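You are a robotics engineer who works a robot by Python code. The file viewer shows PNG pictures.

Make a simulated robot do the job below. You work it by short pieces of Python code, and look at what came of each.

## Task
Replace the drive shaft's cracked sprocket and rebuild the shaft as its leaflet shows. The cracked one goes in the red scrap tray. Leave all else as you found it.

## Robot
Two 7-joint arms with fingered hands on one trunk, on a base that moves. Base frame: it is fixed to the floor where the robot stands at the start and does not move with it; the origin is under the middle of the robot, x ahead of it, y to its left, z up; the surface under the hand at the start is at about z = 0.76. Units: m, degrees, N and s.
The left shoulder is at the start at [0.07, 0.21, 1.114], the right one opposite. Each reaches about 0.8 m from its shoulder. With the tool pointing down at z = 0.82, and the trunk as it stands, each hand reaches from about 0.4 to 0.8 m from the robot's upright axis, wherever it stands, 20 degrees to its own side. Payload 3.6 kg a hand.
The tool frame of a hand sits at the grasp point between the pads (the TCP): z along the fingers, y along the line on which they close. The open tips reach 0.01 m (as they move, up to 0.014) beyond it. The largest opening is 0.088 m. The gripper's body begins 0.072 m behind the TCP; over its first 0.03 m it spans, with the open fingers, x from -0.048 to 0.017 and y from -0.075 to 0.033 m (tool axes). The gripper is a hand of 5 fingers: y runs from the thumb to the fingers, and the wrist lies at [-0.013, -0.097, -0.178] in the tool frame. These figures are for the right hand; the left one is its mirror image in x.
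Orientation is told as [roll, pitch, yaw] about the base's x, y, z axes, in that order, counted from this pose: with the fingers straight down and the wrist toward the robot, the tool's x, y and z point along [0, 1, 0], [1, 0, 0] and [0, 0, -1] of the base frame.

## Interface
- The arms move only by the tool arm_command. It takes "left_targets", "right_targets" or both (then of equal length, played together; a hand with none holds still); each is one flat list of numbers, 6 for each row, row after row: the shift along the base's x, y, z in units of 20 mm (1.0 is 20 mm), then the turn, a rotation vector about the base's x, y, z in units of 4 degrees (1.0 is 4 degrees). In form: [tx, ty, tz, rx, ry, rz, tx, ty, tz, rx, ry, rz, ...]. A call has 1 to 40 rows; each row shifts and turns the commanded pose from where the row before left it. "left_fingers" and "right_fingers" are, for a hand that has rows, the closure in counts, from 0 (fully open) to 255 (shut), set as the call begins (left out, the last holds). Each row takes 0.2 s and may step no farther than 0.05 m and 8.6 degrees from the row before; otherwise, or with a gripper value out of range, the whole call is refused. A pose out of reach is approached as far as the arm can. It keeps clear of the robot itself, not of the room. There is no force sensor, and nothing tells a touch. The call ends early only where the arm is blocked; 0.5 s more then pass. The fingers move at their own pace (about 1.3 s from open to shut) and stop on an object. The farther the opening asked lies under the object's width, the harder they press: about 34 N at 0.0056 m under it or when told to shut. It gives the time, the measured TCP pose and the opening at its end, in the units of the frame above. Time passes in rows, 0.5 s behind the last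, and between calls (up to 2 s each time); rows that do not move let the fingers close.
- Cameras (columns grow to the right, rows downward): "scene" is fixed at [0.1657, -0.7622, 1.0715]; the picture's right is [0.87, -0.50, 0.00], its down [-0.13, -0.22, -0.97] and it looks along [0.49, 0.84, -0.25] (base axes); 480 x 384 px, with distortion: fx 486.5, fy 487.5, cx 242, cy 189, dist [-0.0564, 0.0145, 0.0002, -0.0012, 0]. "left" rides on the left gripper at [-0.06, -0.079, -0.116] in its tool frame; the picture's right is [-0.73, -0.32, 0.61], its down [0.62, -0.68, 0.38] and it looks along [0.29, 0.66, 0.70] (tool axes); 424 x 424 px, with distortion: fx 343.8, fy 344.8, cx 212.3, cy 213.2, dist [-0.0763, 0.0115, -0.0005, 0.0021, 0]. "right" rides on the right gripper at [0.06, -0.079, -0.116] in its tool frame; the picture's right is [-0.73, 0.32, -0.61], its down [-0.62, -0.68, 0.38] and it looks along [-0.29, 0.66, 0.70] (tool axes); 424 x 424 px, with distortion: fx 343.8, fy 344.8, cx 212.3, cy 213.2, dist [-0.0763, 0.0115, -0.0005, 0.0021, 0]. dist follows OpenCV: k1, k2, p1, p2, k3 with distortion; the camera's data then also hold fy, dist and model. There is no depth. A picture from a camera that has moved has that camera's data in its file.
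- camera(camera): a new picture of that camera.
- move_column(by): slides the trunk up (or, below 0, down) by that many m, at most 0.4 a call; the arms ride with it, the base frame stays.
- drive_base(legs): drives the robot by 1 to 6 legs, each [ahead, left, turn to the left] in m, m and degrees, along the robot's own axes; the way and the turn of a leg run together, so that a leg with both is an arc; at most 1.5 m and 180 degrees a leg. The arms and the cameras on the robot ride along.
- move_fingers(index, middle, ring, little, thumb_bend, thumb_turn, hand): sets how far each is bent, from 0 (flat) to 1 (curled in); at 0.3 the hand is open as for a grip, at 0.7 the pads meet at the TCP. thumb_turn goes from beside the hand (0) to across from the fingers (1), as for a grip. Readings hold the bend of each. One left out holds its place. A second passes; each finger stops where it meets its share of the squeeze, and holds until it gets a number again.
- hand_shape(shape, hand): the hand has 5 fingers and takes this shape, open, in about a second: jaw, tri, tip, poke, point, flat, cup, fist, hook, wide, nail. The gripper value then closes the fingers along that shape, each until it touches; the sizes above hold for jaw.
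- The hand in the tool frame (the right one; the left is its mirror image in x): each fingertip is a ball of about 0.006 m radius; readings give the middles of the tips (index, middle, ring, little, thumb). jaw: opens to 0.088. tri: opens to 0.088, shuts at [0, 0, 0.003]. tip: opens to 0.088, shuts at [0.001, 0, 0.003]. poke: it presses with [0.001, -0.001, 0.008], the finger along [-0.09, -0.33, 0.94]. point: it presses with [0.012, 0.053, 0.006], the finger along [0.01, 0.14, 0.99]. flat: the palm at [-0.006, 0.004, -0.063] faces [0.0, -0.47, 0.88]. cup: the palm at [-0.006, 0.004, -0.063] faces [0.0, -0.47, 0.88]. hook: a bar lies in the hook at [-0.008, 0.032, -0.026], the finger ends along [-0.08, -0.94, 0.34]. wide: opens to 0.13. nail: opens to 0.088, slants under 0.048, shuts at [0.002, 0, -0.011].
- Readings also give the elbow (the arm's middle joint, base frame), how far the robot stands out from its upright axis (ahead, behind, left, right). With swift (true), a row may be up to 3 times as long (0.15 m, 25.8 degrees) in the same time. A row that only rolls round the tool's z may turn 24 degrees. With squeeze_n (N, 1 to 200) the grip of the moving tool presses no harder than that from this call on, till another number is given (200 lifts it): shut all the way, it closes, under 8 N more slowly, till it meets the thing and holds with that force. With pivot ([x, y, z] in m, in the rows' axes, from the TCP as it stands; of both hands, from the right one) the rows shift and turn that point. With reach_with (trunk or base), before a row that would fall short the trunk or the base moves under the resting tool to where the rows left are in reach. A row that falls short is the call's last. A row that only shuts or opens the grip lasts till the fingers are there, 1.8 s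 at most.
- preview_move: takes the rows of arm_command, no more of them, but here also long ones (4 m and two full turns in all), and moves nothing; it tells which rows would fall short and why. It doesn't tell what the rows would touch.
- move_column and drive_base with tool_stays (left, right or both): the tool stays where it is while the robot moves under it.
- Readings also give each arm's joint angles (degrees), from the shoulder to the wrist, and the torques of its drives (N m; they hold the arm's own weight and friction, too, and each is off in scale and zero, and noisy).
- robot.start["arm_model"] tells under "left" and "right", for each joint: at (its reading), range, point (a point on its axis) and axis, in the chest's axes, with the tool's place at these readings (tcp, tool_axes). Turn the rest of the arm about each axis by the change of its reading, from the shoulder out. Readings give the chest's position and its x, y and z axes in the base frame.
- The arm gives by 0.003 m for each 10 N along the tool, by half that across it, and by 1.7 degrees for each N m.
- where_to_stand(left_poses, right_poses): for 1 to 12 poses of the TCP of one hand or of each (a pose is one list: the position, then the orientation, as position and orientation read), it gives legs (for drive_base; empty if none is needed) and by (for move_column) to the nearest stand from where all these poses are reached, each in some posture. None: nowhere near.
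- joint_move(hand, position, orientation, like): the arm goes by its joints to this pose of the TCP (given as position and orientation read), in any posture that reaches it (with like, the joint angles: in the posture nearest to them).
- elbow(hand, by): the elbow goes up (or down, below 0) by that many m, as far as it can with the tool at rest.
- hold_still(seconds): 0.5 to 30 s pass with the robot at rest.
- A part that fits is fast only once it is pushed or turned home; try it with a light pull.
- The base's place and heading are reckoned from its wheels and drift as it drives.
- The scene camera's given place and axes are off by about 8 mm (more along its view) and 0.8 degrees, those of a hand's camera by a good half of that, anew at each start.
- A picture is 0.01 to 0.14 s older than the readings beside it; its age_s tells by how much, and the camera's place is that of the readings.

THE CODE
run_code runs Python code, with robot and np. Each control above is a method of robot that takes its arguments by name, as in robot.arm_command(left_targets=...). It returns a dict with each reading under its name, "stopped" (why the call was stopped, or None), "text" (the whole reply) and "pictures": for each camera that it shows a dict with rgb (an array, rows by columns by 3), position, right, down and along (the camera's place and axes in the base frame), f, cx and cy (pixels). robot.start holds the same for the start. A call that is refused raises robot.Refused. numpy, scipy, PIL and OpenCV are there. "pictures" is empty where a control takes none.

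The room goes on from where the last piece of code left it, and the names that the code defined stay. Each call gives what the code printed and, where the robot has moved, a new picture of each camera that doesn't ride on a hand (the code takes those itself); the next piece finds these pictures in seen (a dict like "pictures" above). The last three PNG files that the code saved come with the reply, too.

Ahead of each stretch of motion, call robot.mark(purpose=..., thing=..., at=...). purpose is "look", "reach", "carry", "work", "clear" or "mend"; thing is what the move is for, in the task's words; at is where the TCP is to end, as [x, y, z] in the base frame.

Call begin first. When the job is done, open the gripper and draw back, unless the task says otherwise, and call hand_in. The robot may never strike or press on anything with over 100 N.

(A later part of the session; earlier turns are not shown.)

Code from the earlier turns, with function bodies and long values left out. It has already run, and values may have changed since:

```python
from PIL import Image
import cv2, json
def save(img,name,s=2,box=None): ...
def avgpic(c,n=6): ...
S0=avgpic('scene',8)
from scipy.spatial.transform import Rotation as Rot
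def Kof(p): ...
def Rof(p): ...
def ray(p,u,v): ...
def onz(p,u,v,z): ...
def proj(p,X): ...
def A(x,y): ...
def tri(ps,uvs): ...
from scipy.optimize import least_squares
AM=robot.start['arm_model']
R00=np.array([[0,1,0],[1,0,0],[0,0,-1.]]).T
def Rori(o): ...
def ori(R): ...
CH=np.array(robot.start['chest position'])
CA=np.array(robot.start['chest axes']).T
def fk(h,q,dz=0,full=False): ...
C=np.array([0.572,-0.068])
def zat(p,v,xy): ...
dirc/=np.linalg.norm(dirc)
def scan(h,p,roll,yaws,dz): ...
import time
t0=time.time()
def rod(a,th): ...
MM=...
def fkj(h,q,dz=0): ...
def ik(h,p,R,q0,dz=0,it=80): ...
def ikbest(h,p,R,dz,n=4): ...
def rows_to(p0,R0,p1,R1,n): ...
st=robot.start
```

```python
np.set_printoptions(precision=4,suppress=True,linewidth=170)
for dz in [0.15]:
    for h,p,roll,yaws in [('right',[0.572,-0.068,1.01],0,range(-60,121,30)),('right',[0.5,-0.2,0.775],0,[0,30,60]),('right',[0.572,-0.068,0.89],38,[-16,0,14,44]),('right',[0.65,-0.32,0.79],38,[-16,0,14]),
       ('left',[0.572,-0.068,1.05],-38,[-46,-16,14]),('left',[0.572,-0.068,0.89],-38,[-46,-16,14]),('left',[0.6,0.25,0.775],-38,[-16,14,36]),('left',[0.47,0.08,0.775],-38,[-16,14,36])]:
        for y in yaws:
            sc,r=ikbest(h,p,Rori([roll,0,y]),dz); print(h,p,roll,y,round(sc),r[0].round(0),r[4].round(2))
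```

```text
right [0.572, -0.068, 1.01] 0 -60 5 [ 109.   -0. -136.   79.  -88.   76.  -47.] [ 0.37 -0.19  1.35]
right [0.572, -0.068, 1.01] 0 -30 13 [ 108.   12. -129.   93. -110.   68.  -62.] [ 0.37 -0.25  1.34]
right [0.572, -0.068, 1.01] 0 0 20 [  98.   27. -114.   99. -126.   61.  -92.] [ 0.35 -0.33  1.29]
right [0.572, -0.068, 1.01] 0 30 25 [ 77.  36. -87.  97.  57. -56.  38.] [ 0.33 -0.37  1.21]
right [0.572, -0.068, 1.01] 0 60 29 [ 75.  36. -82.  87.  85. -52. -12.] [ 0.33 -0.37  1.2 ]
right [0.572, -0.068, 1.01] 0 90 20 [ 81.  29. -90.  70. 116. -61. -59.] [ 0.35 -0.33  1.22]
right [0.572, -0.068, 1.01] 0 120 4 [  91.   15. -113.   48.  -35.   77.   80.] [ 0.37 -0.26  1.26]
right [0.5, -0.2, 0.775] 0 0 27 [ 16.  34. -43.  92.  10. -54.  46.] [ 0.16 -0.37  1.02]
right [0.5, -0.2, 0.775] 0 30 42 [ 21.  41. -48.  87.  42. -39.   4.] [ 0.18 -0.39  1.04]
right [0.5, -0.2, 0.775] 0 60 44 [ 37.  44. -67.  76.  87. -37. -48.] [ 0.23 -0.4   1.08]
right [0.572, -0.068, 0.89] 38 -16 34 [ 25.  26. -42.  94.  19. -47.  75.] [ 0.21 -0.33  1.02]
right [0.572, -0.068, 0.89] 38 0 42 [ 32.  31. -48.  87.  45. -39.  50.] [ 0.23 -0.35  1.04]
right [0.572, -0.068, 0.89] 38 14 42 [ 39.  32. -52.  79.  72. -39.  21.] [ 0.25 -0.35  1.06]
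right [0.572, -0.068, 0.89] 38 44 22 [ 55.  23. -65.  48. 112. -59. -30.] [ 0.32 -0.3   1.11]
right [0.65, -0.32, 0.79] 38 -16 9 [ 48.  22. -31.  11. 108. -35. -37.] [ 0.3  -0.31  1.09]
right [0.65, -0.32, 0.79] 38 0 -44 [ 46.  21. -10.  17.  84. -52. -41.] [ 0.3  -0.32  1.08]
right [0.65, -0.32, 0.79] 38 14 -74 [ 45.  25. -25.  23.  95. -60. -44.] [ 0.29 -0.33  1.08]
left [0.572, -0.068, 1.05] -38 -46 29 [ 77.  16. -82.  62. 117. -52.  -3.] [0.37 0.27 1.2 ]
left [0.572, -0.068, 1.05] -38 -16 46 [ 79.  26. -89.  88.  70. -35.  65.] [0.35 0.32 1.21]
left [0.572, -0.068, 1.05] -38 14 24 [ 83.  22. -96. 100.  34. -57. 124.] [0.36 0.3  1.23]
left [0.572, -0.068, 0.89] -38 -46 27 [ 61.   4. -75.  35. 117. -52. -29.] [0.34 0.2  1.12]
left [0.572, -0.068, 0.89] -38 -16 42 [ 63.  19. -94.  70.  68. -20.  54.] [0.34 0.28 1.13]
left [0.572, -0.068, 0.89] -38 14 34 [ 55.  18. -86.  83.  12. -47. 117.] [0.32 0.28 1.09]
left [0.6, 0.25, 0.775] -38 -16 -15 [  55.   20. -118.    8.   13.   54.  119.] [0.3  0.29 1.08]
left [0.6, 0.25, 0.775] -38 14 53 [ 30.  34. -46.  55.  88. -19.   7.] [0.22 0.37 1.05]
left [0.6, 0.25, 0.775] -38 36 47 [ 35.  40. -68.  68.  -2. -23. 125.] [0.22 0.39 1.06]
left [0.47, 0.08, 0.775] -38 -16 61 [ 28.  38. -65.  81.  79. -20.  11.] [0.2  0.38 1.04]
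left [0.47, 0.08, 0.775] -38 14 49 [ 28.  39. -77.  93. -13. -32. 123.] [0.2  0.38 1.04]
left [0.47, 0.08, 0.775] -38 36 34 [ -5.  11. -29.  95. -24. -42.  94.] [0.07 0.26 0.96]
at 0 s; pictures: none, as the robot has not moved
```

```python
LOG=[]; ST=dict(robot.start)
def upd(r):
    global ST
    if 'right_position' in r: ST=r
    if r.get('stopped'): print('STOPPED',r['stopped'])
    return r
def pose(h,r=None):
    r=r or ST; return np.array(r[h+'_position']),Rori(r[h+'_orientation'])
def snap(tag,cams=('scene','left','right'),n=3):
    out={}
    for c in cams:
        ims=[]
        for i in range(n):
            r=robot.camera(camera=c); p=r['pictures'][c]; ims.append(p['rgb'].astype(float))
        upd(r)
        p=dict(p); p['rgb']=np.mean(ims,0).round().astype(np.uint8); p['cam']=c; p['tag']=tag
        p['st']={k:v for k,v in ST.items() if k not in('pictures','text','arm_model')}
        out[c]=p; LOG.append(p)
    return out
def show(h):
    print(h,ST[h+'_position'],ST[h+'_orientation'],'open',ST[h+'_opening'],'q',ST[h+'_joint angles'],'tq',ST[h+'_joint torques']); print('  bend',ST[h+'_bend'],'tips',ST[h+'_fingertips'],'chest',ST['chest position'])
Z0=snap('start')
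print(robot.camera(camera='scene').keys())
robot.mark(purpose='reach',thing='orange cap',at=[0.572,-0.068,1.12])
upd(robot.move_column(by=0.12))
Z1=snap('raised')
upd(robot.joint_move(hand='right',position=[0.565,-0.075,1.125],orientation=[0,0,40],like=[77,36,-87,95,65,-55,22]))
upd(robot.hand_shape(shape='tri',hand='right'))
show('right');show('left')
Z2=snap('overcap')
save(Z2['right']['rgb'],'r.png',2.5);save(Z1['right']['rgb'],'r1.png',2);save(Z2['left']['rgb'],'l.png',2.5)
```

```text
dict_keys(['stopped', 'text', 'taken', 'pictures'])
right [0.564, -0.0755, 1.1244] [0.0, -0.1, 40.1] open 0.0864 q [88.0, 38.3, -75.2, 98.5, 77.6, -68.7, 20.9] tq [13.62, 0.16, 6.24, -0.21, -0.15, 0.46, -0.03]
  bend [0.31, 0.3, 0.93, 0.93, 0.3, 0.97] tips [[0.007, 0.0488, 0.0021], [-0.0069, 0.0501, 0.0028], [-0.0207, -0.0055, -0.0435], [-0.03, -0.0058, -0.0483], [-0.0004, -0.0504, 0.0011]] chest [0.0051, -0.0002, 1.2362]
left [0.5494, 0.1457, 1.139] [0.0, 0.1, 0.1] open 0.0875 q [100.6, 45.2, -88.0, 109.8, 66.6, -80.8, 66.2] tq [13.89, -1.52, 6.97, -0.35, -0.58, 0.2, 0.02]
  bend [0.3, 0.3, 0.3, 0.3, 0.3, 0.97] tips [[-0.0047, 0.0493, 0.0021], [0.009, 0.05, 0.0029], [0.0233, 0.05, -0.0006], [0.0357, 0.048, -0.0166], [0.0, -0.0501, 0.0013]] chest [0.0051, -0.0002, 1.2362]
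at 7 s; pictures: scene, r.png, r1.png, l.png
```

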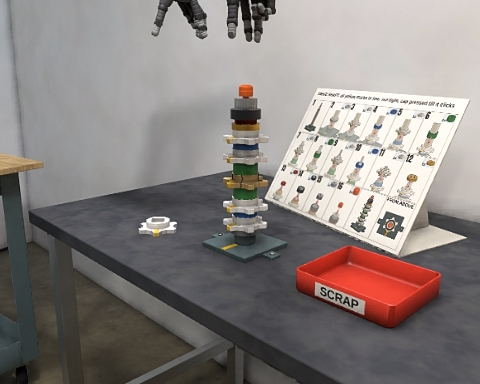

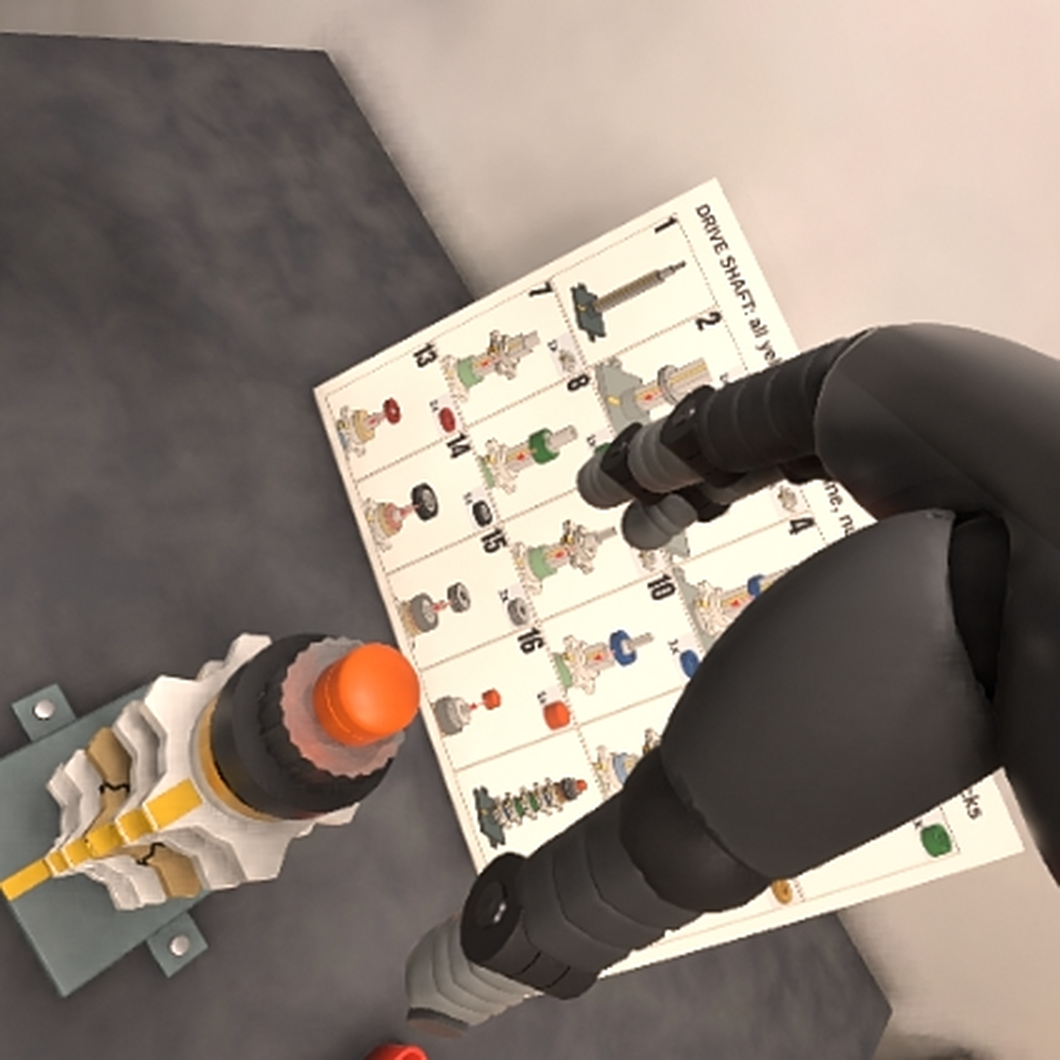

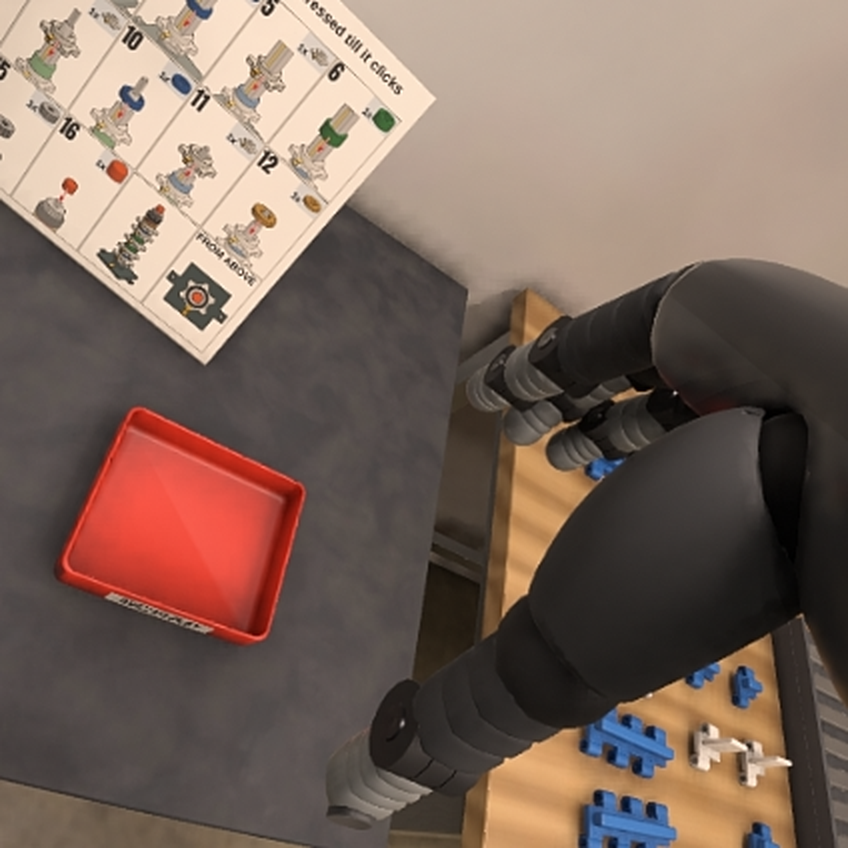

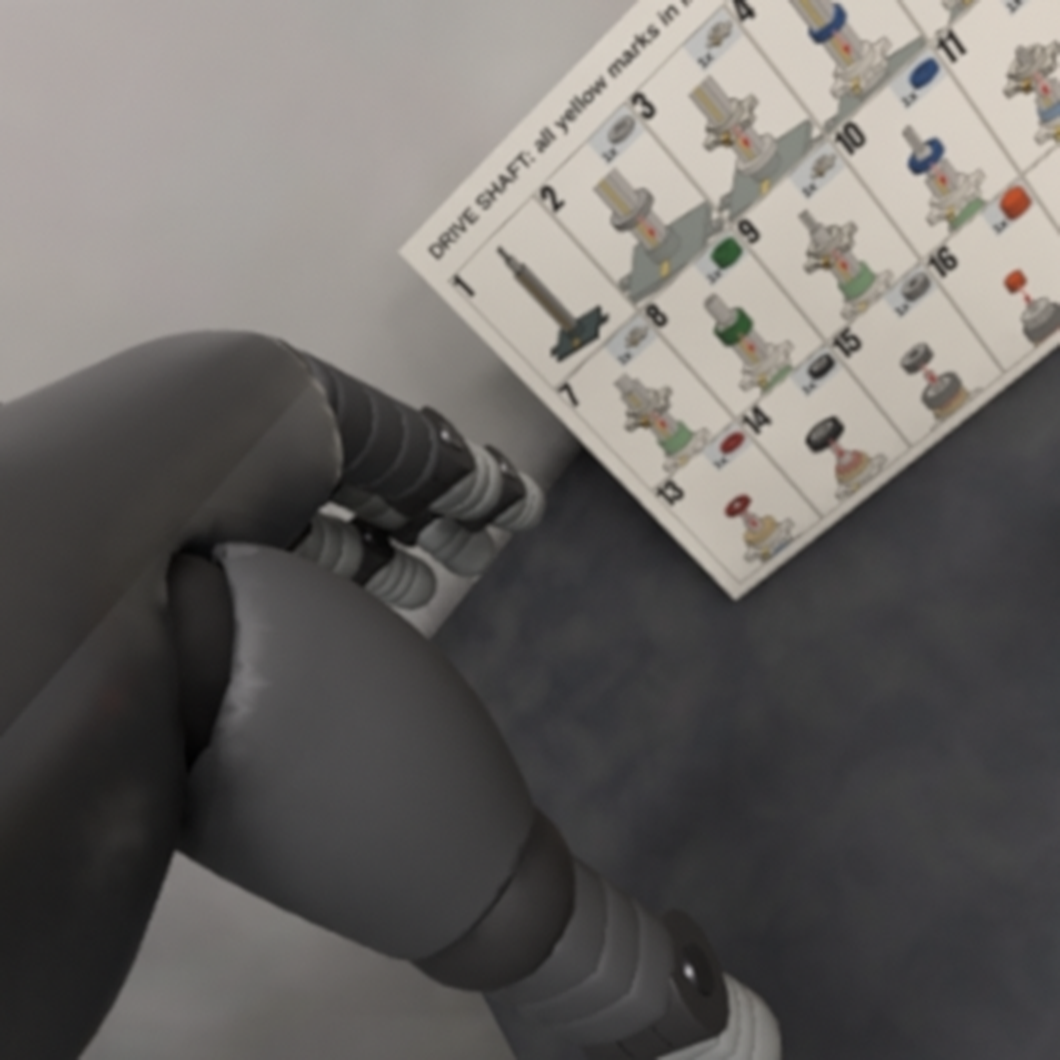

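```python
from PIL import ImageDraw
def blob(p,uv,kind,r=9):
    im=p['rgb'].astype(float);u,v=uv;u0,v0=int(round(u)),int(round(v))
    x0,y0=max(u0-r,0),max(v0-r,0);w=im[y0:v0+r+1,x0:u0+r+1];R_,G,B=w[...,0],w[...,1],w[...,2]
    s={'o':R_-(G+B)/2,'g':G-(R_+B)/2,'b':B-R_,'w':R_+G+B}[kind]
    bg=np.median(np.r_[s[0],s[-1],s[:,0],s[:,-1]]);s=s-bg;s=np.clip((s/s.max()-0.3)/0.4,0,1)
    n,lab=cv2.connectedComponents((s>0).astype(np.uint8));k=lab[np.unravel_index(np.argmax(cv2.GaussianBlur(s,(0,0),1)),s.shape)];s=s*(lab==k)
    yy,xx=np.mgrid[:s.shape[0],:s.shape[1]];return np.array([(xx*s).sum()/s.sum()+x0,(yy*s).sum()/s.sum()+y0])
def corner(p,uv,w=4):
    g=cv2.cvtColor(p['rgb'],cv2.COLOR_RGB2GRAY);c=np.array([[uv]],np.float32)
    return cv2.cornerSubPix(g,c,(w,w),(-1,-1),(3,40,0.001))[0,0].astype(float)
def up(x,y,s): return (x/s-.5,y/s-.5)
OBS=[]
def add(p,name,uv): OBS.append((p,name,np.array(uv,float)))
r0,r1,r2,l0,l1,s2=Z0['right'],Z1['right'],Z2['right'],Z0['left'],Z2['left'],Z2['scene']
def Bc(x,y): return (260+x/7-.5,80+y/7-.5)
for p,n,uv in [(r0,'LBR',up(263,297,2)),(r1,'LBR',up(205,365,2)),(r1,'LTR',up(435,98,2)),(r2,'LBL',up(314,388,2.5)),(r2,'LTL',up(715,179,2.5)),(r2,'LTR',up(1024,850,2.5)),
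  (l0,'LBL',up(514,425,2)),(l0,'LTL',up(177,82,2)),(l1,'LBL',up(736,601,2.5)),(l1,'LTL',up(399,252,2.5)),
  (s2,'LBL',Bc(35,835)),(s2,'LTL',Bc(405,55)),(s2,'LTR',Bc(1468,132)),(s2,'LBR',Bc(965,1235)),
  (r2,'TBL',up(328,51,2.5)),(l1,'TBL',up(430,637,2.5)),(r2,'TBR',up(892,1010,2.5)),(r1,'TBR',up(468,291,2)),(r0,'TBR',up(532,239,2))]:
    c=corner(p,uv); add(p,n,c); 
    if np.linalg.norm(c-uv)>1.2: print(n,p['cam'],uv,c)
for p,n,uv,k,r in [(r0,'o16',up(168,61,2),'o',11),(r1,'o16',up(117,171,2),'o',9),(r2,'o16',up(556,715,2.5),'o',9),(l0,'o16',up(764,27,2),'o',12),(l1,'o16',up(1015,203,2.5),'o',10),(s2,'o16',Bc(675,778),'o',7),
  (r0,'c16',up(112,80,2),'o',7),(r1,'c16',up(69,186,2),'o',6),(r2,'c16',up(491,699,2.5),'o',6),(l0,'c16',up(768,107,2),'o',8),(l1,'c16',up(1015,281,2.5),'o',7),(s2,'c16',Bc(563,873),'o',5),
  (r1,'g6',up(383,121,2),'g',9),(r2,'g6',up(935,839,2.5),'g',9),(s2,'g6',Bc(1338,268),'g',7),
  (r1,'b10',up(181,83,2),'b',8),(l1,'b10',up(924,73,2.5),'b',9),(s2,'b10',Bc(806,498),'b',6),
  (r2,'r13',up(447,419,2.5),'o',7),(l0,'r13',up(501,269,2),'o',8),(l1,'r13',up(732,442,2.5),'o',8),(s2,'r13',Bc(248,644),'o',5),
  (l0,'g8',up(486,78,2),'g',11),(l1,'g8',up(727,251,2.5),'g',9),(s2,'g8',Bc(494,433),'g',6),
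  (r2,'scL',up(43,709,2.5),'w',6),(r2,'scR',up(179,944,2.5),'w',6)]:
    c=blob(p,uv,k,r); add(p,n,c)
    if np.linalg.norm(c-uv)>1.2: print(n,p['cam'],uv,c)
add(s2,'scL',A(176,1114));add(s2,'scR',A(541,1247))
save(s2['rgb'],'a.png',12,(215,75,277,135)); save(r2['rgb'],'b.png',7,(0,240,180,410))
```

```text
LBL scene (264.5, 198.78571428571428) [267.5442 202.0282]
TBL right (130.7, 19.9) [129.1591  19.748 ]
scR right (71.1, 377.1) [ 70.3891 378.8289]
at 7 s; pictures: a.png, b.png
```

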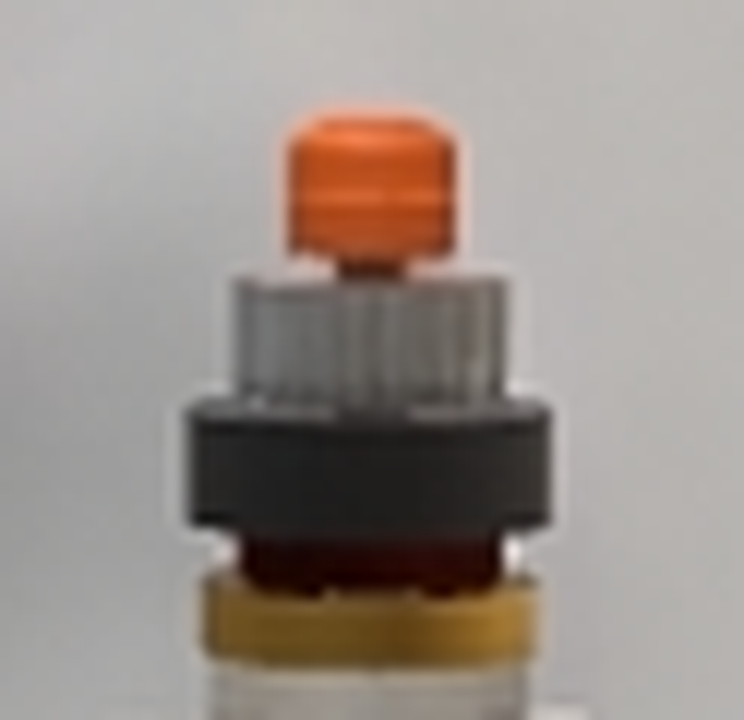

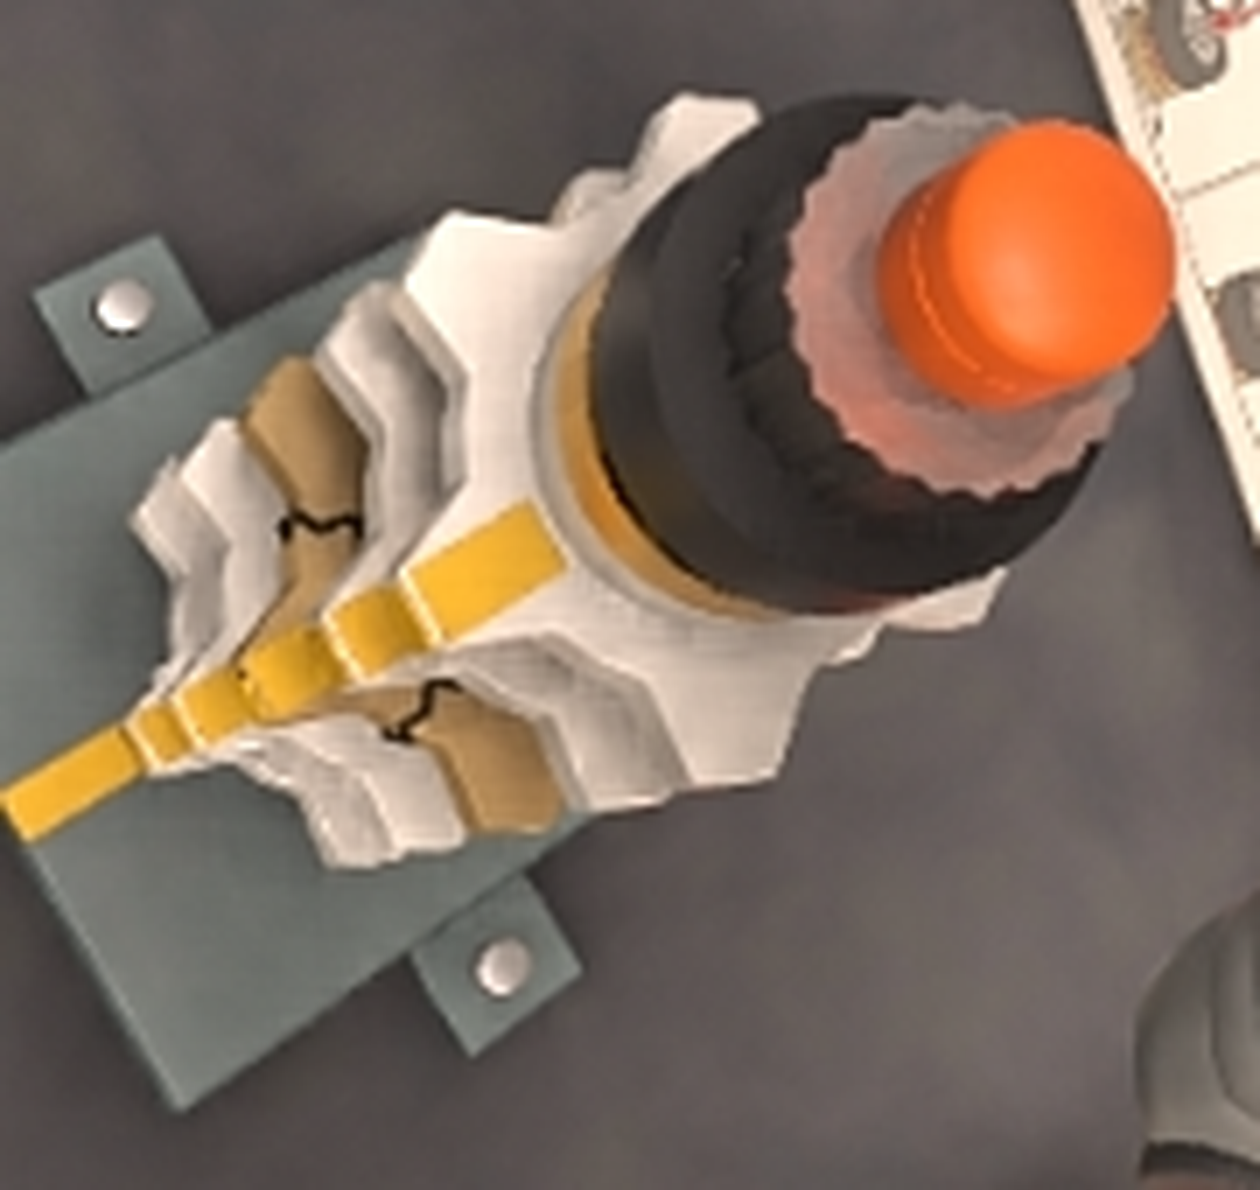

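```python
OBS=[o for o in OBS if not (o[0] is s2 and o[1]=='LBL') and not (o[0] is r2 and o[1] in('scR','scL'))]
add(s2,'LBL',Bc(35,835))
def Br(x,y): return (x/7-.5,240+y/7-.5)
add(r2,'scL',Br(125,306));add(r2,'scR',Br(504,966))
add(r2,'bFR',Br(180,1113));add(s2,'bFR',A(347,1285))
add(r2,'nuttop',Br(962,298));add(s2,'nuttop',(215+371/12-.5,75+277/12-.5))
add(r2,'captop',Br(1062,250));add(s2,'captop',(215+373/12-.5,75+135/12-.5))
def tipw(p,h,i):
    P_,R_=pose(h,p['st']); return P_+R_@np.array(p['st'][h+'_fingertips'][i])
KN=[] # (pic, world point, uv, sigma px)
KN.append((r2,tipw(r2,'right',0),np.array(up(606,481,2.5)),2.5))
KN.append((r2,tipw(r2,'right',1),np.array(up(651,521,2.5)),2.5))
KN.append((l1,tipw(l1,'left',0),np.array(up(515,502,2.5)),2.5))
KN.append((l1,tipw(l1,'left',2),np.array(up(410,582,2.5)),2.5))
s0=Z0['scene']
KN.append((s0,tipw(s0,'right',4),np.array(up(722,239,3)),1.2))
KN.append((s0,tipw(s0,'left',4),np.array(up(472,290,3)),1.2))
CAL={c:np.zeros(6) for c in ['scene','left','right']}
def cal(p,c=None,e=None):
    c=CAL[p['cam']] if c is None else c
    if e is not None: c=c+e
    q=dict(p);Rw=Rof(p).T
    q['position']=np.array(p['position'])+Rw@c[:3]
    Rn=Rw@Rot.from_rotvec(c[3:]).as_matrix(); q['right'],q['down'],q['along']=Rn.T; return q
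PTS={}
def ba(verbose=True):
    names=sorted({o[1] for o in OBS}); names=[n for n in names if sum(o[1]==n for o in OBS)>=2]
    obs=[o for o in OBS if o[1] in names]
    pics=[];
    for o in obs+KN:
        if o[0]['cam']!='scene' and not any(o[0] is p for p in pics): pics.append(o[0])
    pid=lambda p:next((i for i,q in enumerate(pics) if q is p),None)
    X0=[tri([cal(o[0]) for o in obs if o[1]==n],[o[2] for o in obs if o[1]==n])[0] for n in names]
    cams=['scene','left','right'];nP=len(names)
    x0=np.r_[np.concatenate([CAL[c] for c in cams]),np.ravel(X0),np.zeros(6*len(pics))]
    sg={'scene':np.r_[.004,.004,.007,[np.radians(.5)]*3],'left':np.r_[.0025,.0025,.004,[np.radians(.3)]*3]};sg['right']=sg['left']
    oi=[pid(o[0]) for o in obs];ki=[pid(o[0]) for o in KN]
    def f(x):
        cc={c:x[6*i:6*i+6] for i,c in enumerate(cams)};X=x[18:18+3*nP].reshape(-1,3);E=x[18+3*nP:].reshape(-1,6)
        cache={}
        def cp(p,i):
            if id(p) not in cache: cache[id(p)]=cal(p,cc[p['cam']],None if i is None else E[i])
            return cache[id(p)]
        res=[(proj(cp(p,i),X[names.index(n)])[0]-uv)/0.5 for (p,n,uv),i in zip(obs,oi)]
        res+=[(proj(cp(p,i),W)[0]-uv)/s for (p,W,uv,s),i in zip(KN,ki)]
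        res+=[cc[c]/sg[c] for c in cams]; res+=[(E/np.r_[[.0004]*3,[np.radians(.08)]*3]).ravel()]
        for a,b in [('nuttop','captop')]:
            if a in names and b in names: res.append((X[names.index(a)]-X[names.index(b)])[:2]/0.0005)
        return np.concatenate(res)
    s=least_squares(f,x0,loss='soft_l1',f_scale=2,x_scale=1e-3)
    cov=np.linalg.inv(s.jac.T@s.jac);sd=np.sqrt(np.diag(cov))
    for i,c in enumerate(cams):
        CAL[c]=s.x[6*i:6*i+6].copy()
        if verbose: print(c,(CAL[c][:3]*1000).round(1),np.degrees(CAL[c][3:]).round(2),'sd',(sd[6*i:6*i+3]*1000).round(1),np.degrees(sd[6*i+3:6*i+6]).round(2))
    for j,n in enumerate(names):
        PTS[n]=s.x[18+3*j:21+3*j].copy()
        if verbose: print(n,PTS[n],(sd[18+3*j:21+3*j]*1000).round(1))
    r=f(s.x); 
    for k,o in enumerate(obs):
        if np.linalg.norm(r[2*k:2*k+2])>2.5: print('res',o[0]['cam'],o[0]['tag'],o[1],r[2*k:2*k+2]*.5)
    print('kn',np.array([r[2*len(obs)+2*k:2*len(obs)+2*k+2]*o[3] for k,o in enumerate(KN)]).round(1).tolist(),'rms',np.sqrt(np.mean(r[:2*len(obs)]**2))*.5)
ba()
def mark_pts(p,X,name,s=4,box=None,lines=False,col=(0,255,255)):
    q=cal(p);box=box or (0,0,p['rgb'].shape[1],p['rgb'].shape[0]);im=Image.fromarray(p['rgb']).crop(box);im=im.resize((int(im.width*s),int(im.height*s)),Image.BICUBIC);d=ImageDraw.Draw(im)
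    for Y in X:
        uv=(proj(q,Y)+.5-box[:2])*s
        if len(uv)==1: d.ellipse([uv[0,0]-3,uv[0,1]-3,uv[0,0]+3,uv[0,1]+3],outline=col)
        else: d.line([tuple(a) for a in uv],fill=col,width=1)
    im.save(name); return im
mark_pts(s0,[tipw(s0,h,i) for h in['left','right'] for i in range(5)],'a.png',6,(140,40,350,110))
mark_pts(s2,[tipw(s2,h,i) for h in['left','right'] for i in range(5)],'b.png',8,(140,0,290,60))
mark_pts(r2,[tipw(r2,'right',i) for i in range(5)],'c.png',2.5)
```

```text
scene [ 2.1 -5.6 -8.2] [ 0.09 -0.12 -0.31] sd [2.1 2.4 3.7] [0.18 0.16 0.19]
left [-5.7  0.1  9.3] [ 0.05 -0.26  0.06] sd [1.3 1.1 2. ] [0.21 0.22 0.16]
right [-8.5  1.4  2.4] [-0.13  0.02 -0.18] sd [1.1 1.1 1.5] [0.16 0.17 0.13]
LBL [0.7772 0.1867 0.7624] [2.6 1.9 3. ]
LBR [ 0.7788 -0.2333  0.7645] [2.3 1.5 2.5]
LTL [0.9284 0.1881 1.0242] [3.4 1.9 2.1]
LTR [ 0.9294 -0.233   1.024 ] [2.7 1.6 1.9]
TBL [0.7488 0.2935 0.9557] [3.2 3.3 3.4]
TBR [ 1.144  -0.4276  0.7582] [7.3 3.6 5. ]
b10 [ 0.8643 -0.0803  0.9148] [2.6 1.4 2.1]
bFR [ 0.5414 -0.123   0.7691] [1.4 1.2 2.2]
c16 [ 0.8018 -0.0579  0.8077] [2.3 1.3 2.3]
captop [ 0.5802 -0.0581  1.0439] [1.2 0.9 1.3]
g6 [ 0.9087 -0.2147  0.9905] [2.6 1.6 1.9]
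g8 [0.8639 0.054  0.9144] [2.7 1.4 2.2]
nuttop [ 0.5801 -0.0579  1.0243] [1.2 0.9 1.3]
o16 [ 0.8204 -0.0811  0.8393] [2.4 1.3 2.2]
r13 [0.8194 0.121  0.8379] [2.6 1.6 2.5]
scL [0.5643 0.0081 0.7668] [1.5 1.3 2.4]
scR [ 0.5968 -0.1218  0.7673] [1.5 1.2 2.3]
res right overcap TBL [15.8972 -0.1916]
res left overcap TBL [0.5595 1.3413]
kn [[-2.8, 1.4], [-2.8, 1.1], [-2.4, 0.4], [-2.3, -0.6], [0.3, -0.2], [0.1, -0.4]] rms 1.5434154088365473
at 7 s; pictures: a.png, b.png, c.png
```

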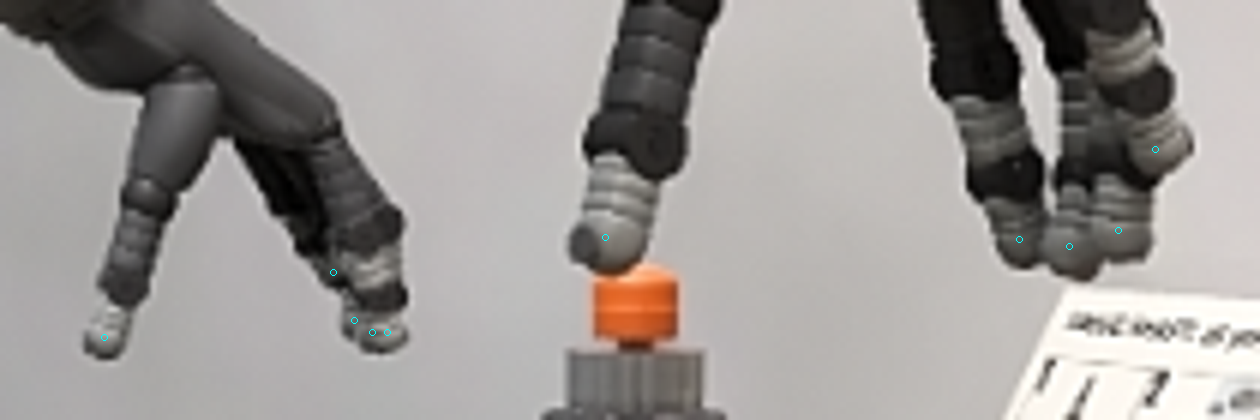

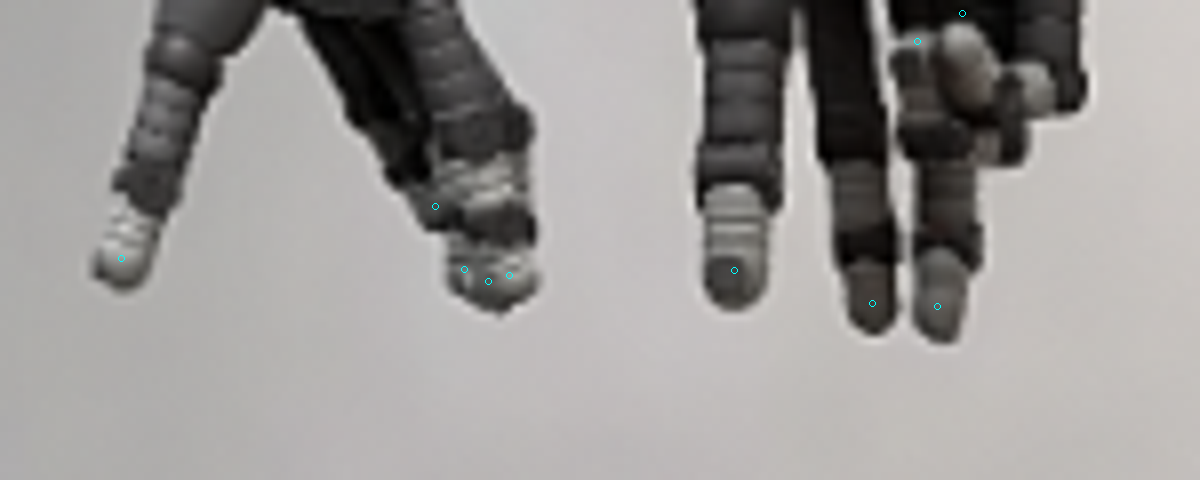

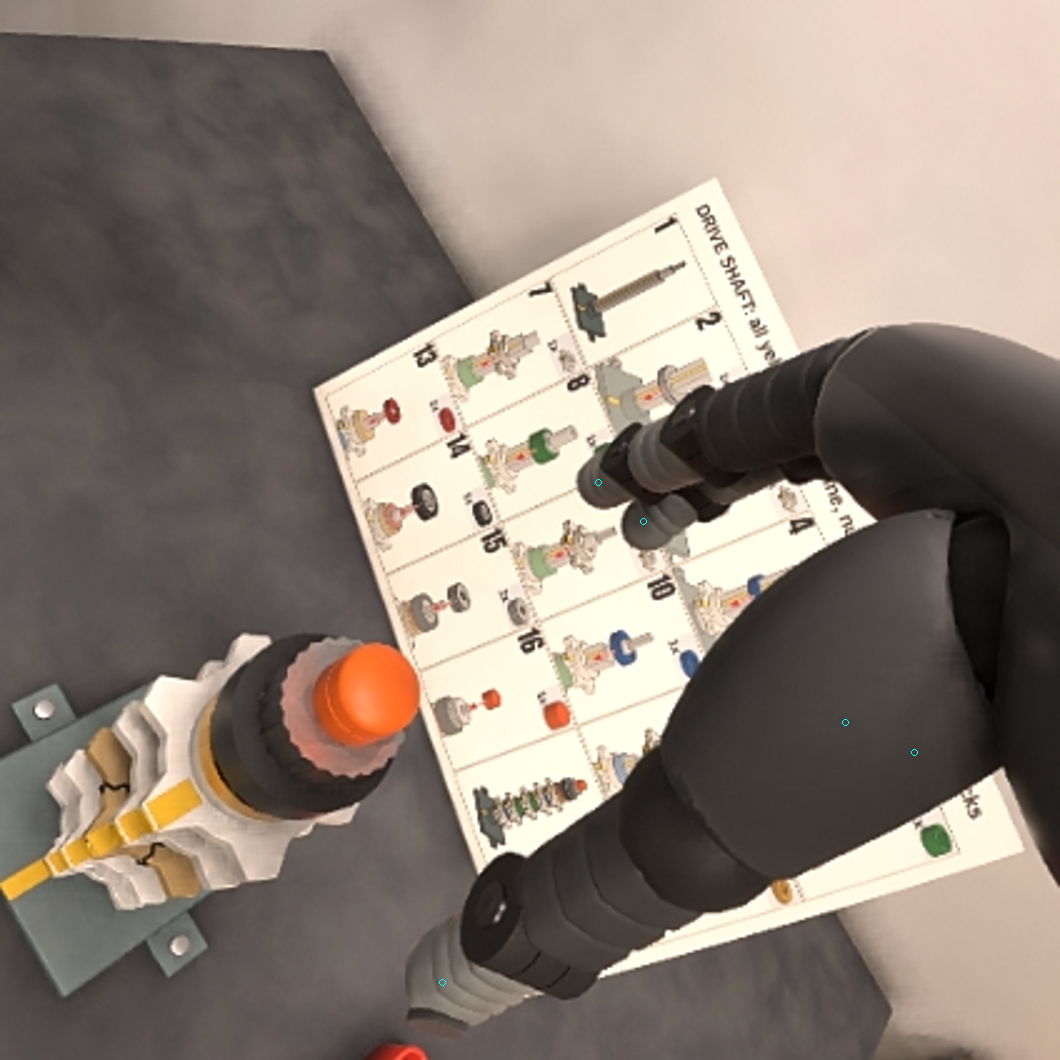

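```python
OBS=[o for o in OBS if o[1]!='TBL']
def Bs(x,y): return np.array((140+x/8-.5,y/8-.5))
def As(x,y): return np.array((140+x/6-.5,40+y/6-.5))
KN+= [(s2,tipw(s2,'right',4),Bs(734,276),.7),(s2,tipw(s2,'right',0),Bs(871,307),.7),(s2,tipw(s2,'right',1),Bs(939,314),.7),(s2,tipw(s2,'left',4),Bs(122,266),.7),
      (s0,tipw(s0,'right',1),As(1070,249),.8),(s0,tipw(s0,'right',0),As(1018,243),.8),(s0,tipw(s0,'right',2),As(1121,234),.8)]
KN.append((r2,tipw(r2,'right',4),np.array(up(452,982,2.5)),4))
ba()
C=(PTS['nuttop'][:2]+PTS['captop'][:2])/2
sc=cal(s2);dirc=C-sc['position'][:2]; dirc/=np.linalg.norm(dirc)
print(C,(PTS['scL']+PTS['scR'])/2,np.degrees(np.arctan2(*(PTS['scL']-PTS['scR'])[1::-1])))
for n,y,r in [('capbot',155,.0115),('nuttop',168,.019),('nutbot',240,.019),('darktop',243,.025),('darkbot',316,.025),('redbot',345,.018),('brasstop',348,.023),('brassbot',390,.023),('hubbot',436,.0215),('bluebot',528,.0215),('hub2bot',575,.0215),('greenbot',703,.0215),('hub3bot',752,.0215),('green2bot',875,.0215),('hub4bot',922,.0215),('blue2bot',1003,.0215),('hub5bot',1047,.0215),('bossbot',1192,.018)]:
    print(n,round(zat(sc,A(0,y)[1],C-dirc*r),4))
```

```text
scene [ 2.7 -5.6 -7.7] [ 0.15 -0.2  -0.29] sd [1.7 1.6 2.8] [0.12 0.14 0.15]
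left [-6.4 -0.1  9.3] [ 0.1  -0.22  0.22] sd [1.2 1.1 1.5] [0.21 0.21 0.15]
right [-8.9  1.7  1.9] [-0.06  0.05 -0.26] sd [0.9 0.9 1. ] [0.16 0.16 0.12]
LBL [0.7764 0.1864 0.764 ] [2.1 1.7 2.2]
LBR [ 0.7781 -0.233   0.7656] [1.8 1.3 1.9]
LTL [0.926  0.1869 1.0255] [2.6 1.7 1.5]
LTR [ 0.9289 -0.2324  1.0246] [2.  1.4 1.4]
TBR [ 1.1444 -0.4269  0.759 ] [6.9 3.3 4.6]
b10 [ 0.863  -0.0802  0.9158] [1.9 1.3 1.5]
bFR [ 0.541  -0.1232  0.7704] [1.1 1.  1.6]
c16 [ 0.8009 -0.0578  0.8086] [1.7 1.2 1.6]
captop [ 0.5793 -0.0583  1.0446] [0.8 0.7 0.8]
g6 [ 0.9081 -0.2142  0.9912] [1.9 1.4 1.4]
g8 [0.8627 0.0538 0.9156] [2.  1.3 1.6]
nuttop [ 0.5792 -0.0581  1.025 ] [0.8 0.7 0.9]
o16 [ 0.8194 -0.0809  0.8402] [1.8 1.2 1.6]
r13 [0.8183 0.1207 0.8394] [2.  1.4 1.8]
scL [0.5635 0.0075 0.7683] [1.2 1.2 1.8]
scR [ 0.5963 -0.122   0.7686] [1.2 1.1 1.6]
kn [[-2.2, 1.3], [-2.3, 1.0], [-1.3, 1.3], [-1.1, 0.5], [0.3, 0.3], [0.3, 0.2], [0.1, -0.1], [0.4, 0.1], [-0.0, -0.4], [0.1, -0.3], [0.1, 0.1], [0.3, -0.1], [-0.3, -0.2], [-2.6, -0.4]] rms 0.10907404967561882
[ 0.5793 -0.0582] [ 0.5799 -0.0572  0.7685] 104.19330826958507
capbot 1.0276
nuttop 1.0251
nutbot 1.0084
darktop 1.0083
darkbot 0.9914
redbot 0.9838
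brasstop 0.9837
brassbot 0.9738
hubbot 0.9627
bluebot 0.9407
hub2bot 0.9294
greenbot 0.8981
hub3bot 0.886
green2bot 0.8552
hub4bot 0.8433
blue2bot 0.8225
hub5bot 0.8111
bossbot 0.7716
at 7 s; pictures: none, as the robot has not moved
```

```python
from scipy.spatial.transform import Slerp
C=np.array([0.5794,-0.0580]); TY=14.2
def cnt(w): return int(np.clip(round(255*(1-w/0.0875)),0,255))
def plan(p0,R0,wps,vmax=0.04,wmax=7.5,blend=0.0,acc=0.016,vend=None):
    """wps: list of (pos,R[,vmax for that leg]); returns per-row poses on a rounded, eased path"""
    Ps=[np.array(p0,float)]+[np.array(w[0],float) for w in wps];Rs=[R0]+[w[1] for w in wps]
    vm=[w[2] if len(w)>2 else vmax for w in wps]
    pp=[Ps[0]];rr=[Rot.from_matrix(R0)];vv=[vm[0]]
    for i in range(len(wps)):
        L=max(np.linalg.norm(Ps[i+1]-Ps[i]),np.degrees(Rot.from_matrix(Rs[i+1]@Rs[i].T).magnitude())/wmax*vm[i],1e-4)
        n=max(2,int(L/0.0005));sl=Slerp([0,1],Rot.from_matrix([Rs[i],Rs[i+1]]))(np.arange(1,n+1)/n)
        for k in range(n): pp.append(Ps[i]+(Ps[i+1]-Ps[i])*(k+1)/n);rr.append(sl[k]);vv.append(vm[i])
    pp=np.array(pp);vv=np.array(vv);qq=np.array([r.as_quat() for r in rr])
    for k in range(1,len(qq)):
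        if qq[k]@qq[k-1]<0: qq[k]*=-1
    m=int(blend/0.0005);N=len(pp)
    if m>0:
        def sm(a):
            cs=np.r_[np.zeros((1,a.shape[1])),np.cumsum(a,0)];i=np.arange(N);w=np.minimum(m,np.minimum(i,N-1-i)//2);return (cs[i+w+1]-cs[i-w])/(2*w+1)[:,None]
        pp=sm(pp);qq=sm(qq)
    ds=0.0005;v=vv.copy();v[0]=min(v[0],acc*.5);v[-1]=min(v[-1],acc*.4 if vend is None else vend)
    for k in range(1,N): v[k]=min(v[k],np.sqrt(v[k-1]**2+2*acc*ds))
    for k in range(N-2,-1,-1): v[k]=min(v[k],np.sqrt(v[k+1]**2+2*acc*ds))
    T=np.r_[0,np.cumsum(ds/((v[1:]+v[:-1])/2))];n=max(1,int(np.ceil(T[-1])))
    idx=np.interp(np.arange(1,n+1)*T[-1]/n,T,np.arange(N))
    out=[]
    for x in idx:
        i=min(int(x),N-2);f_=x-i;out.append((pp[i]*(1-f_)+pp[i+1]*f_,Rot.from_quat(qq[i]*(1-f_)+qq[i+1]*f_).as_matrix()))
    return out
def torows(p0,R0,poses):
    rows=[];p,R=np.array(p0,float),R0
    for p1,R1 in poses:
        rows.append(np.r_[(p1-p)/0.02,np.degrees(Rot.from_matrix(R1@R.T).as_rotvec())/4]);p,R=p1,R1
    return np.array(rows)
def mkrows(h,wps,**k):
    p0,R0=pose(h);return torows(p0,R0,plan(p0,R0,wps,**k))
def send(rows,fingers=None,sq=None,check=True,**kw):
    n=max(len(r) for r in rows.values());a={}
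    for h,r in rows.items():
        r=np.r_[r,np.zeros((n-len(r),6))];a[h+'_targets']=[float(x) for x in r.ravel()]
    if check and any(np.abs(r).sum()>1 for r in rows.values()):
        t=robot.preview_move(**a)['text']
        if 'fall short' in t: print(t); raise RuntimeError('preview')
    for h,f_ in (fingers or {}).items(): a[h+'_fingers']=int(f_)
    if sq is not None: a['squeeze_n']=sq
    return upd(robot.arm_command(**a,**kw))
def go(h,wps,f=None,sq=None,check=True,**k):
    r=send({h:mkrows(h,wps,**k)},None if f is None else {h:f},sq,check)
    p,R=pose(h);print(h,'at',p,ST[h+'_orientation'],'err mm',((p-np.array(wps[-1][0]))*1000).round(1),'open',ST[h+'_opening']);return r
def grip(h,f,sq=None,n=1):
    r=send({h:np.zeros((n,6))},{h:f},sq);print(h,'grip',ST[h+'_opening'],ST[h+'_position'],ST[h+'_orientation'],ST[h+'_fingertips']);return r
def tipsw(h):
    p,R=pose(h);return p+np.array(ST[h+'_fingertips'])@R.T
def circ(c,z,r,n=48):
    a=np.linspace(0,2*np.pi,n+1);return np.c_[c[0]+r*np.cos(a),c[1]+r*np.sin(a),np.full(n+1,z)]
def boxat(p,X,half):
    u,v=proj(cal(p),X)[0];H,W=p['rgb'].shape[:2];u=int(np.clip(u,half,W-half));v=int(np.clip(v,half,H-half));return (u-half,v-half,u+half,v+half)
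def view(Z,X,marks=(),name='v.png',halves=dict(scene=45,left=110,right=110),size=720):
    ims=[]
    for c,p in Z.items():
        b=boxat(p,X,halves[c]);ims.append(mark_pts(p,marks,'_t.jpg',size/(2*halves[c]),b))
    W=Image.new('RGB',(size*len(ims),size))
    for i,im in enumerate(ims): W.paste(im,(i*size,0))
    W.save(name)
R40=Rori([0,0,40])
robot.mark(purpose='reach',thing='orange cap',at=[*C,1.043])
go('right',[([*C,1.075],R40),([*C,1.043],R40,0.015)],f=cnt(0.052),blend=0.015)
show('right')
Z=snap('atcap',('scene','right'));Zcap=Z
view(Z,[*C,1.035],[circ(C,1.025,.019),circ(C,1.0276,.012),circ(C,1.0445,.012)]+list(tipsw('right')[[0,1,4]]))
```

```text
right at [ 0.5813 -0.0584  1.0422] [0.1, -0.1, 40.1] err mm [ 1.9 -0.4 -0.8] open 0.0511
right [0.5813, -0.0584, 1.0422] [0.1, -0.1, 40.1] open 0.0511 q [80.5, 35.0, -79.6, 94.6, 69.9, -60.4, 21.2] tq [13.47, 0.7, 6.05, 0.94, -0.22, 0.55, 0.02]
  bend [0.47, 0.46, 0.95, 0.96, 0.47, 1.0] tips [[0.0069, 0.0312, 0.0032], [-0.0075, 0.0322, 0.003], [-0.0215, -0.0056, -0.0465], [-0.0307, -0.0078, -0.0514], [0.0, -0.0329, 0.0008]] chest [0.0035, 0.0004, 1.2381]
at 8 s; pictures: scene, v.png
```

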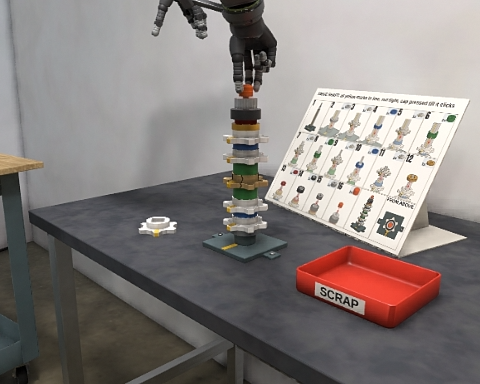

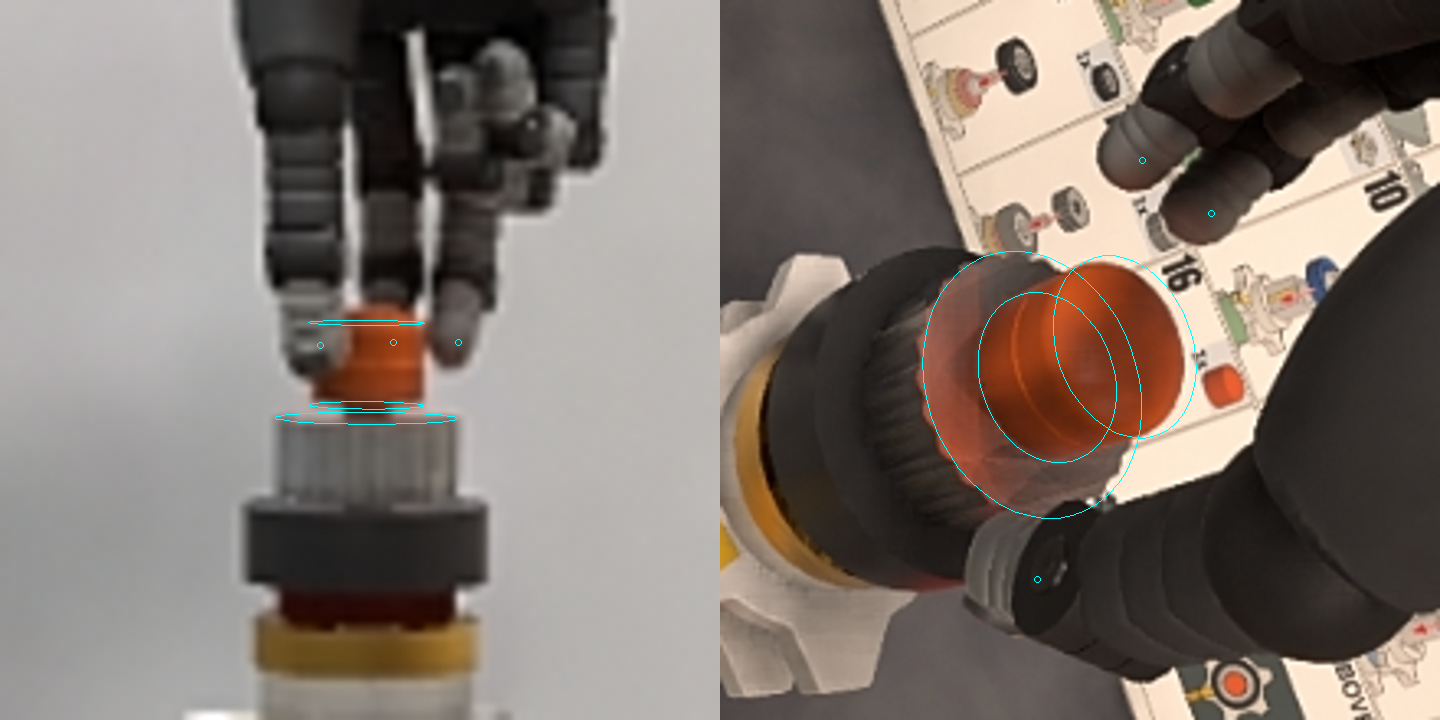

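```python
go('right',[([C[0],C[1],1.0388],R40)],f=cnt(0.034))
grip('right',255,sq=30)
show('right'); GCAP=pose('right')
Z=snap('capgrip',('scene','right'));view(Z,[*C,1.035],[circ(C,1.025,.019),circ(C,1.0276,.012)]+list(tipsw('right')[[0,1,4]]),'v1.png')
robot.mark(purpose='work',thing='orange cap',at=[*C,1.068])
go('right',[(GCAP[0]+[0,0,0.03],GCAP[1])],vmax=0.008)
show('right')
Z=snap('cappull',('scene','right'));view(Z,[*C,1.04],[circ(C,1.025,.019)],'v2.png')
```

```text
right at [ 0.5785 -0.0571  1.0395] [0.1, 0.4, 39.8] err mm [-0.9  0.9  0.7] open 0.0368
right grip 0.0224 [0.5784, -0.0556, 1.0398] [0.2, 0.4, 39.9] [[0.0074, 0.0118, 0.0031], [-0.0078, 0.0149, 0.0023], [-0.0213, -0.0064, -0.0477], [-0.0307, -0.0078, -0.0514], [0.0008, -0.0153, 0.0024]]
right [0.5784, -0.0556, 1.0398] [0.2, 0.4, 39.9] open 0.0224 q [80.3, 34.8, -79.8, 94.9, 69.2, -60.7, 22.2] tq [14.3, 1.27, 6.77, 0.05, -0.6, 0.71, 0.01]
  bend [0.65, 0.63, 0.96, 0.97, 0.59, 1.0] tips [[0.0074, 0.0118, 0.0031], [-0.0078, 0.0149, 0.0023], [-0.0213, -0.0064, -0.0477], [-0.0307, -0.0078, -0.0514], [0.0008, -0.0153, 0.0024]] chest [0.0034, 0.0007, 1.238]
right at [ 0.578  -0.0568  1.0687] [0.1, 0.2, 39.7] err mm [-0.4 -1.2 -1.1] open 0.0
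right [0.578, -0.0568, 1.0687] [0.1, 0.2, 39.7] open 0.0 q [82.9, 34.8, -78.0, 95.3, 71.7, -63.8, 21.9] tq [14.23, -0.16, 6.22, 0.52, -0.14, 0.4, 0.01]
  bend [0.69, 0.7, 0.95, 0.97, 0.7, 1.0] tips [[0.0083, 0.0034, 0.0044], [-0.0067, 0.0046, 0.0027], [-0.0205, -0.0061, -0.0473], [-0.0307, -0.0078, -0.0514], [-0.0005, -0.005, 0.0029]] chest [0.0034, 0.0004, 1.2381]
at 13 s; pictures: scene, v1.png, v2.png
```

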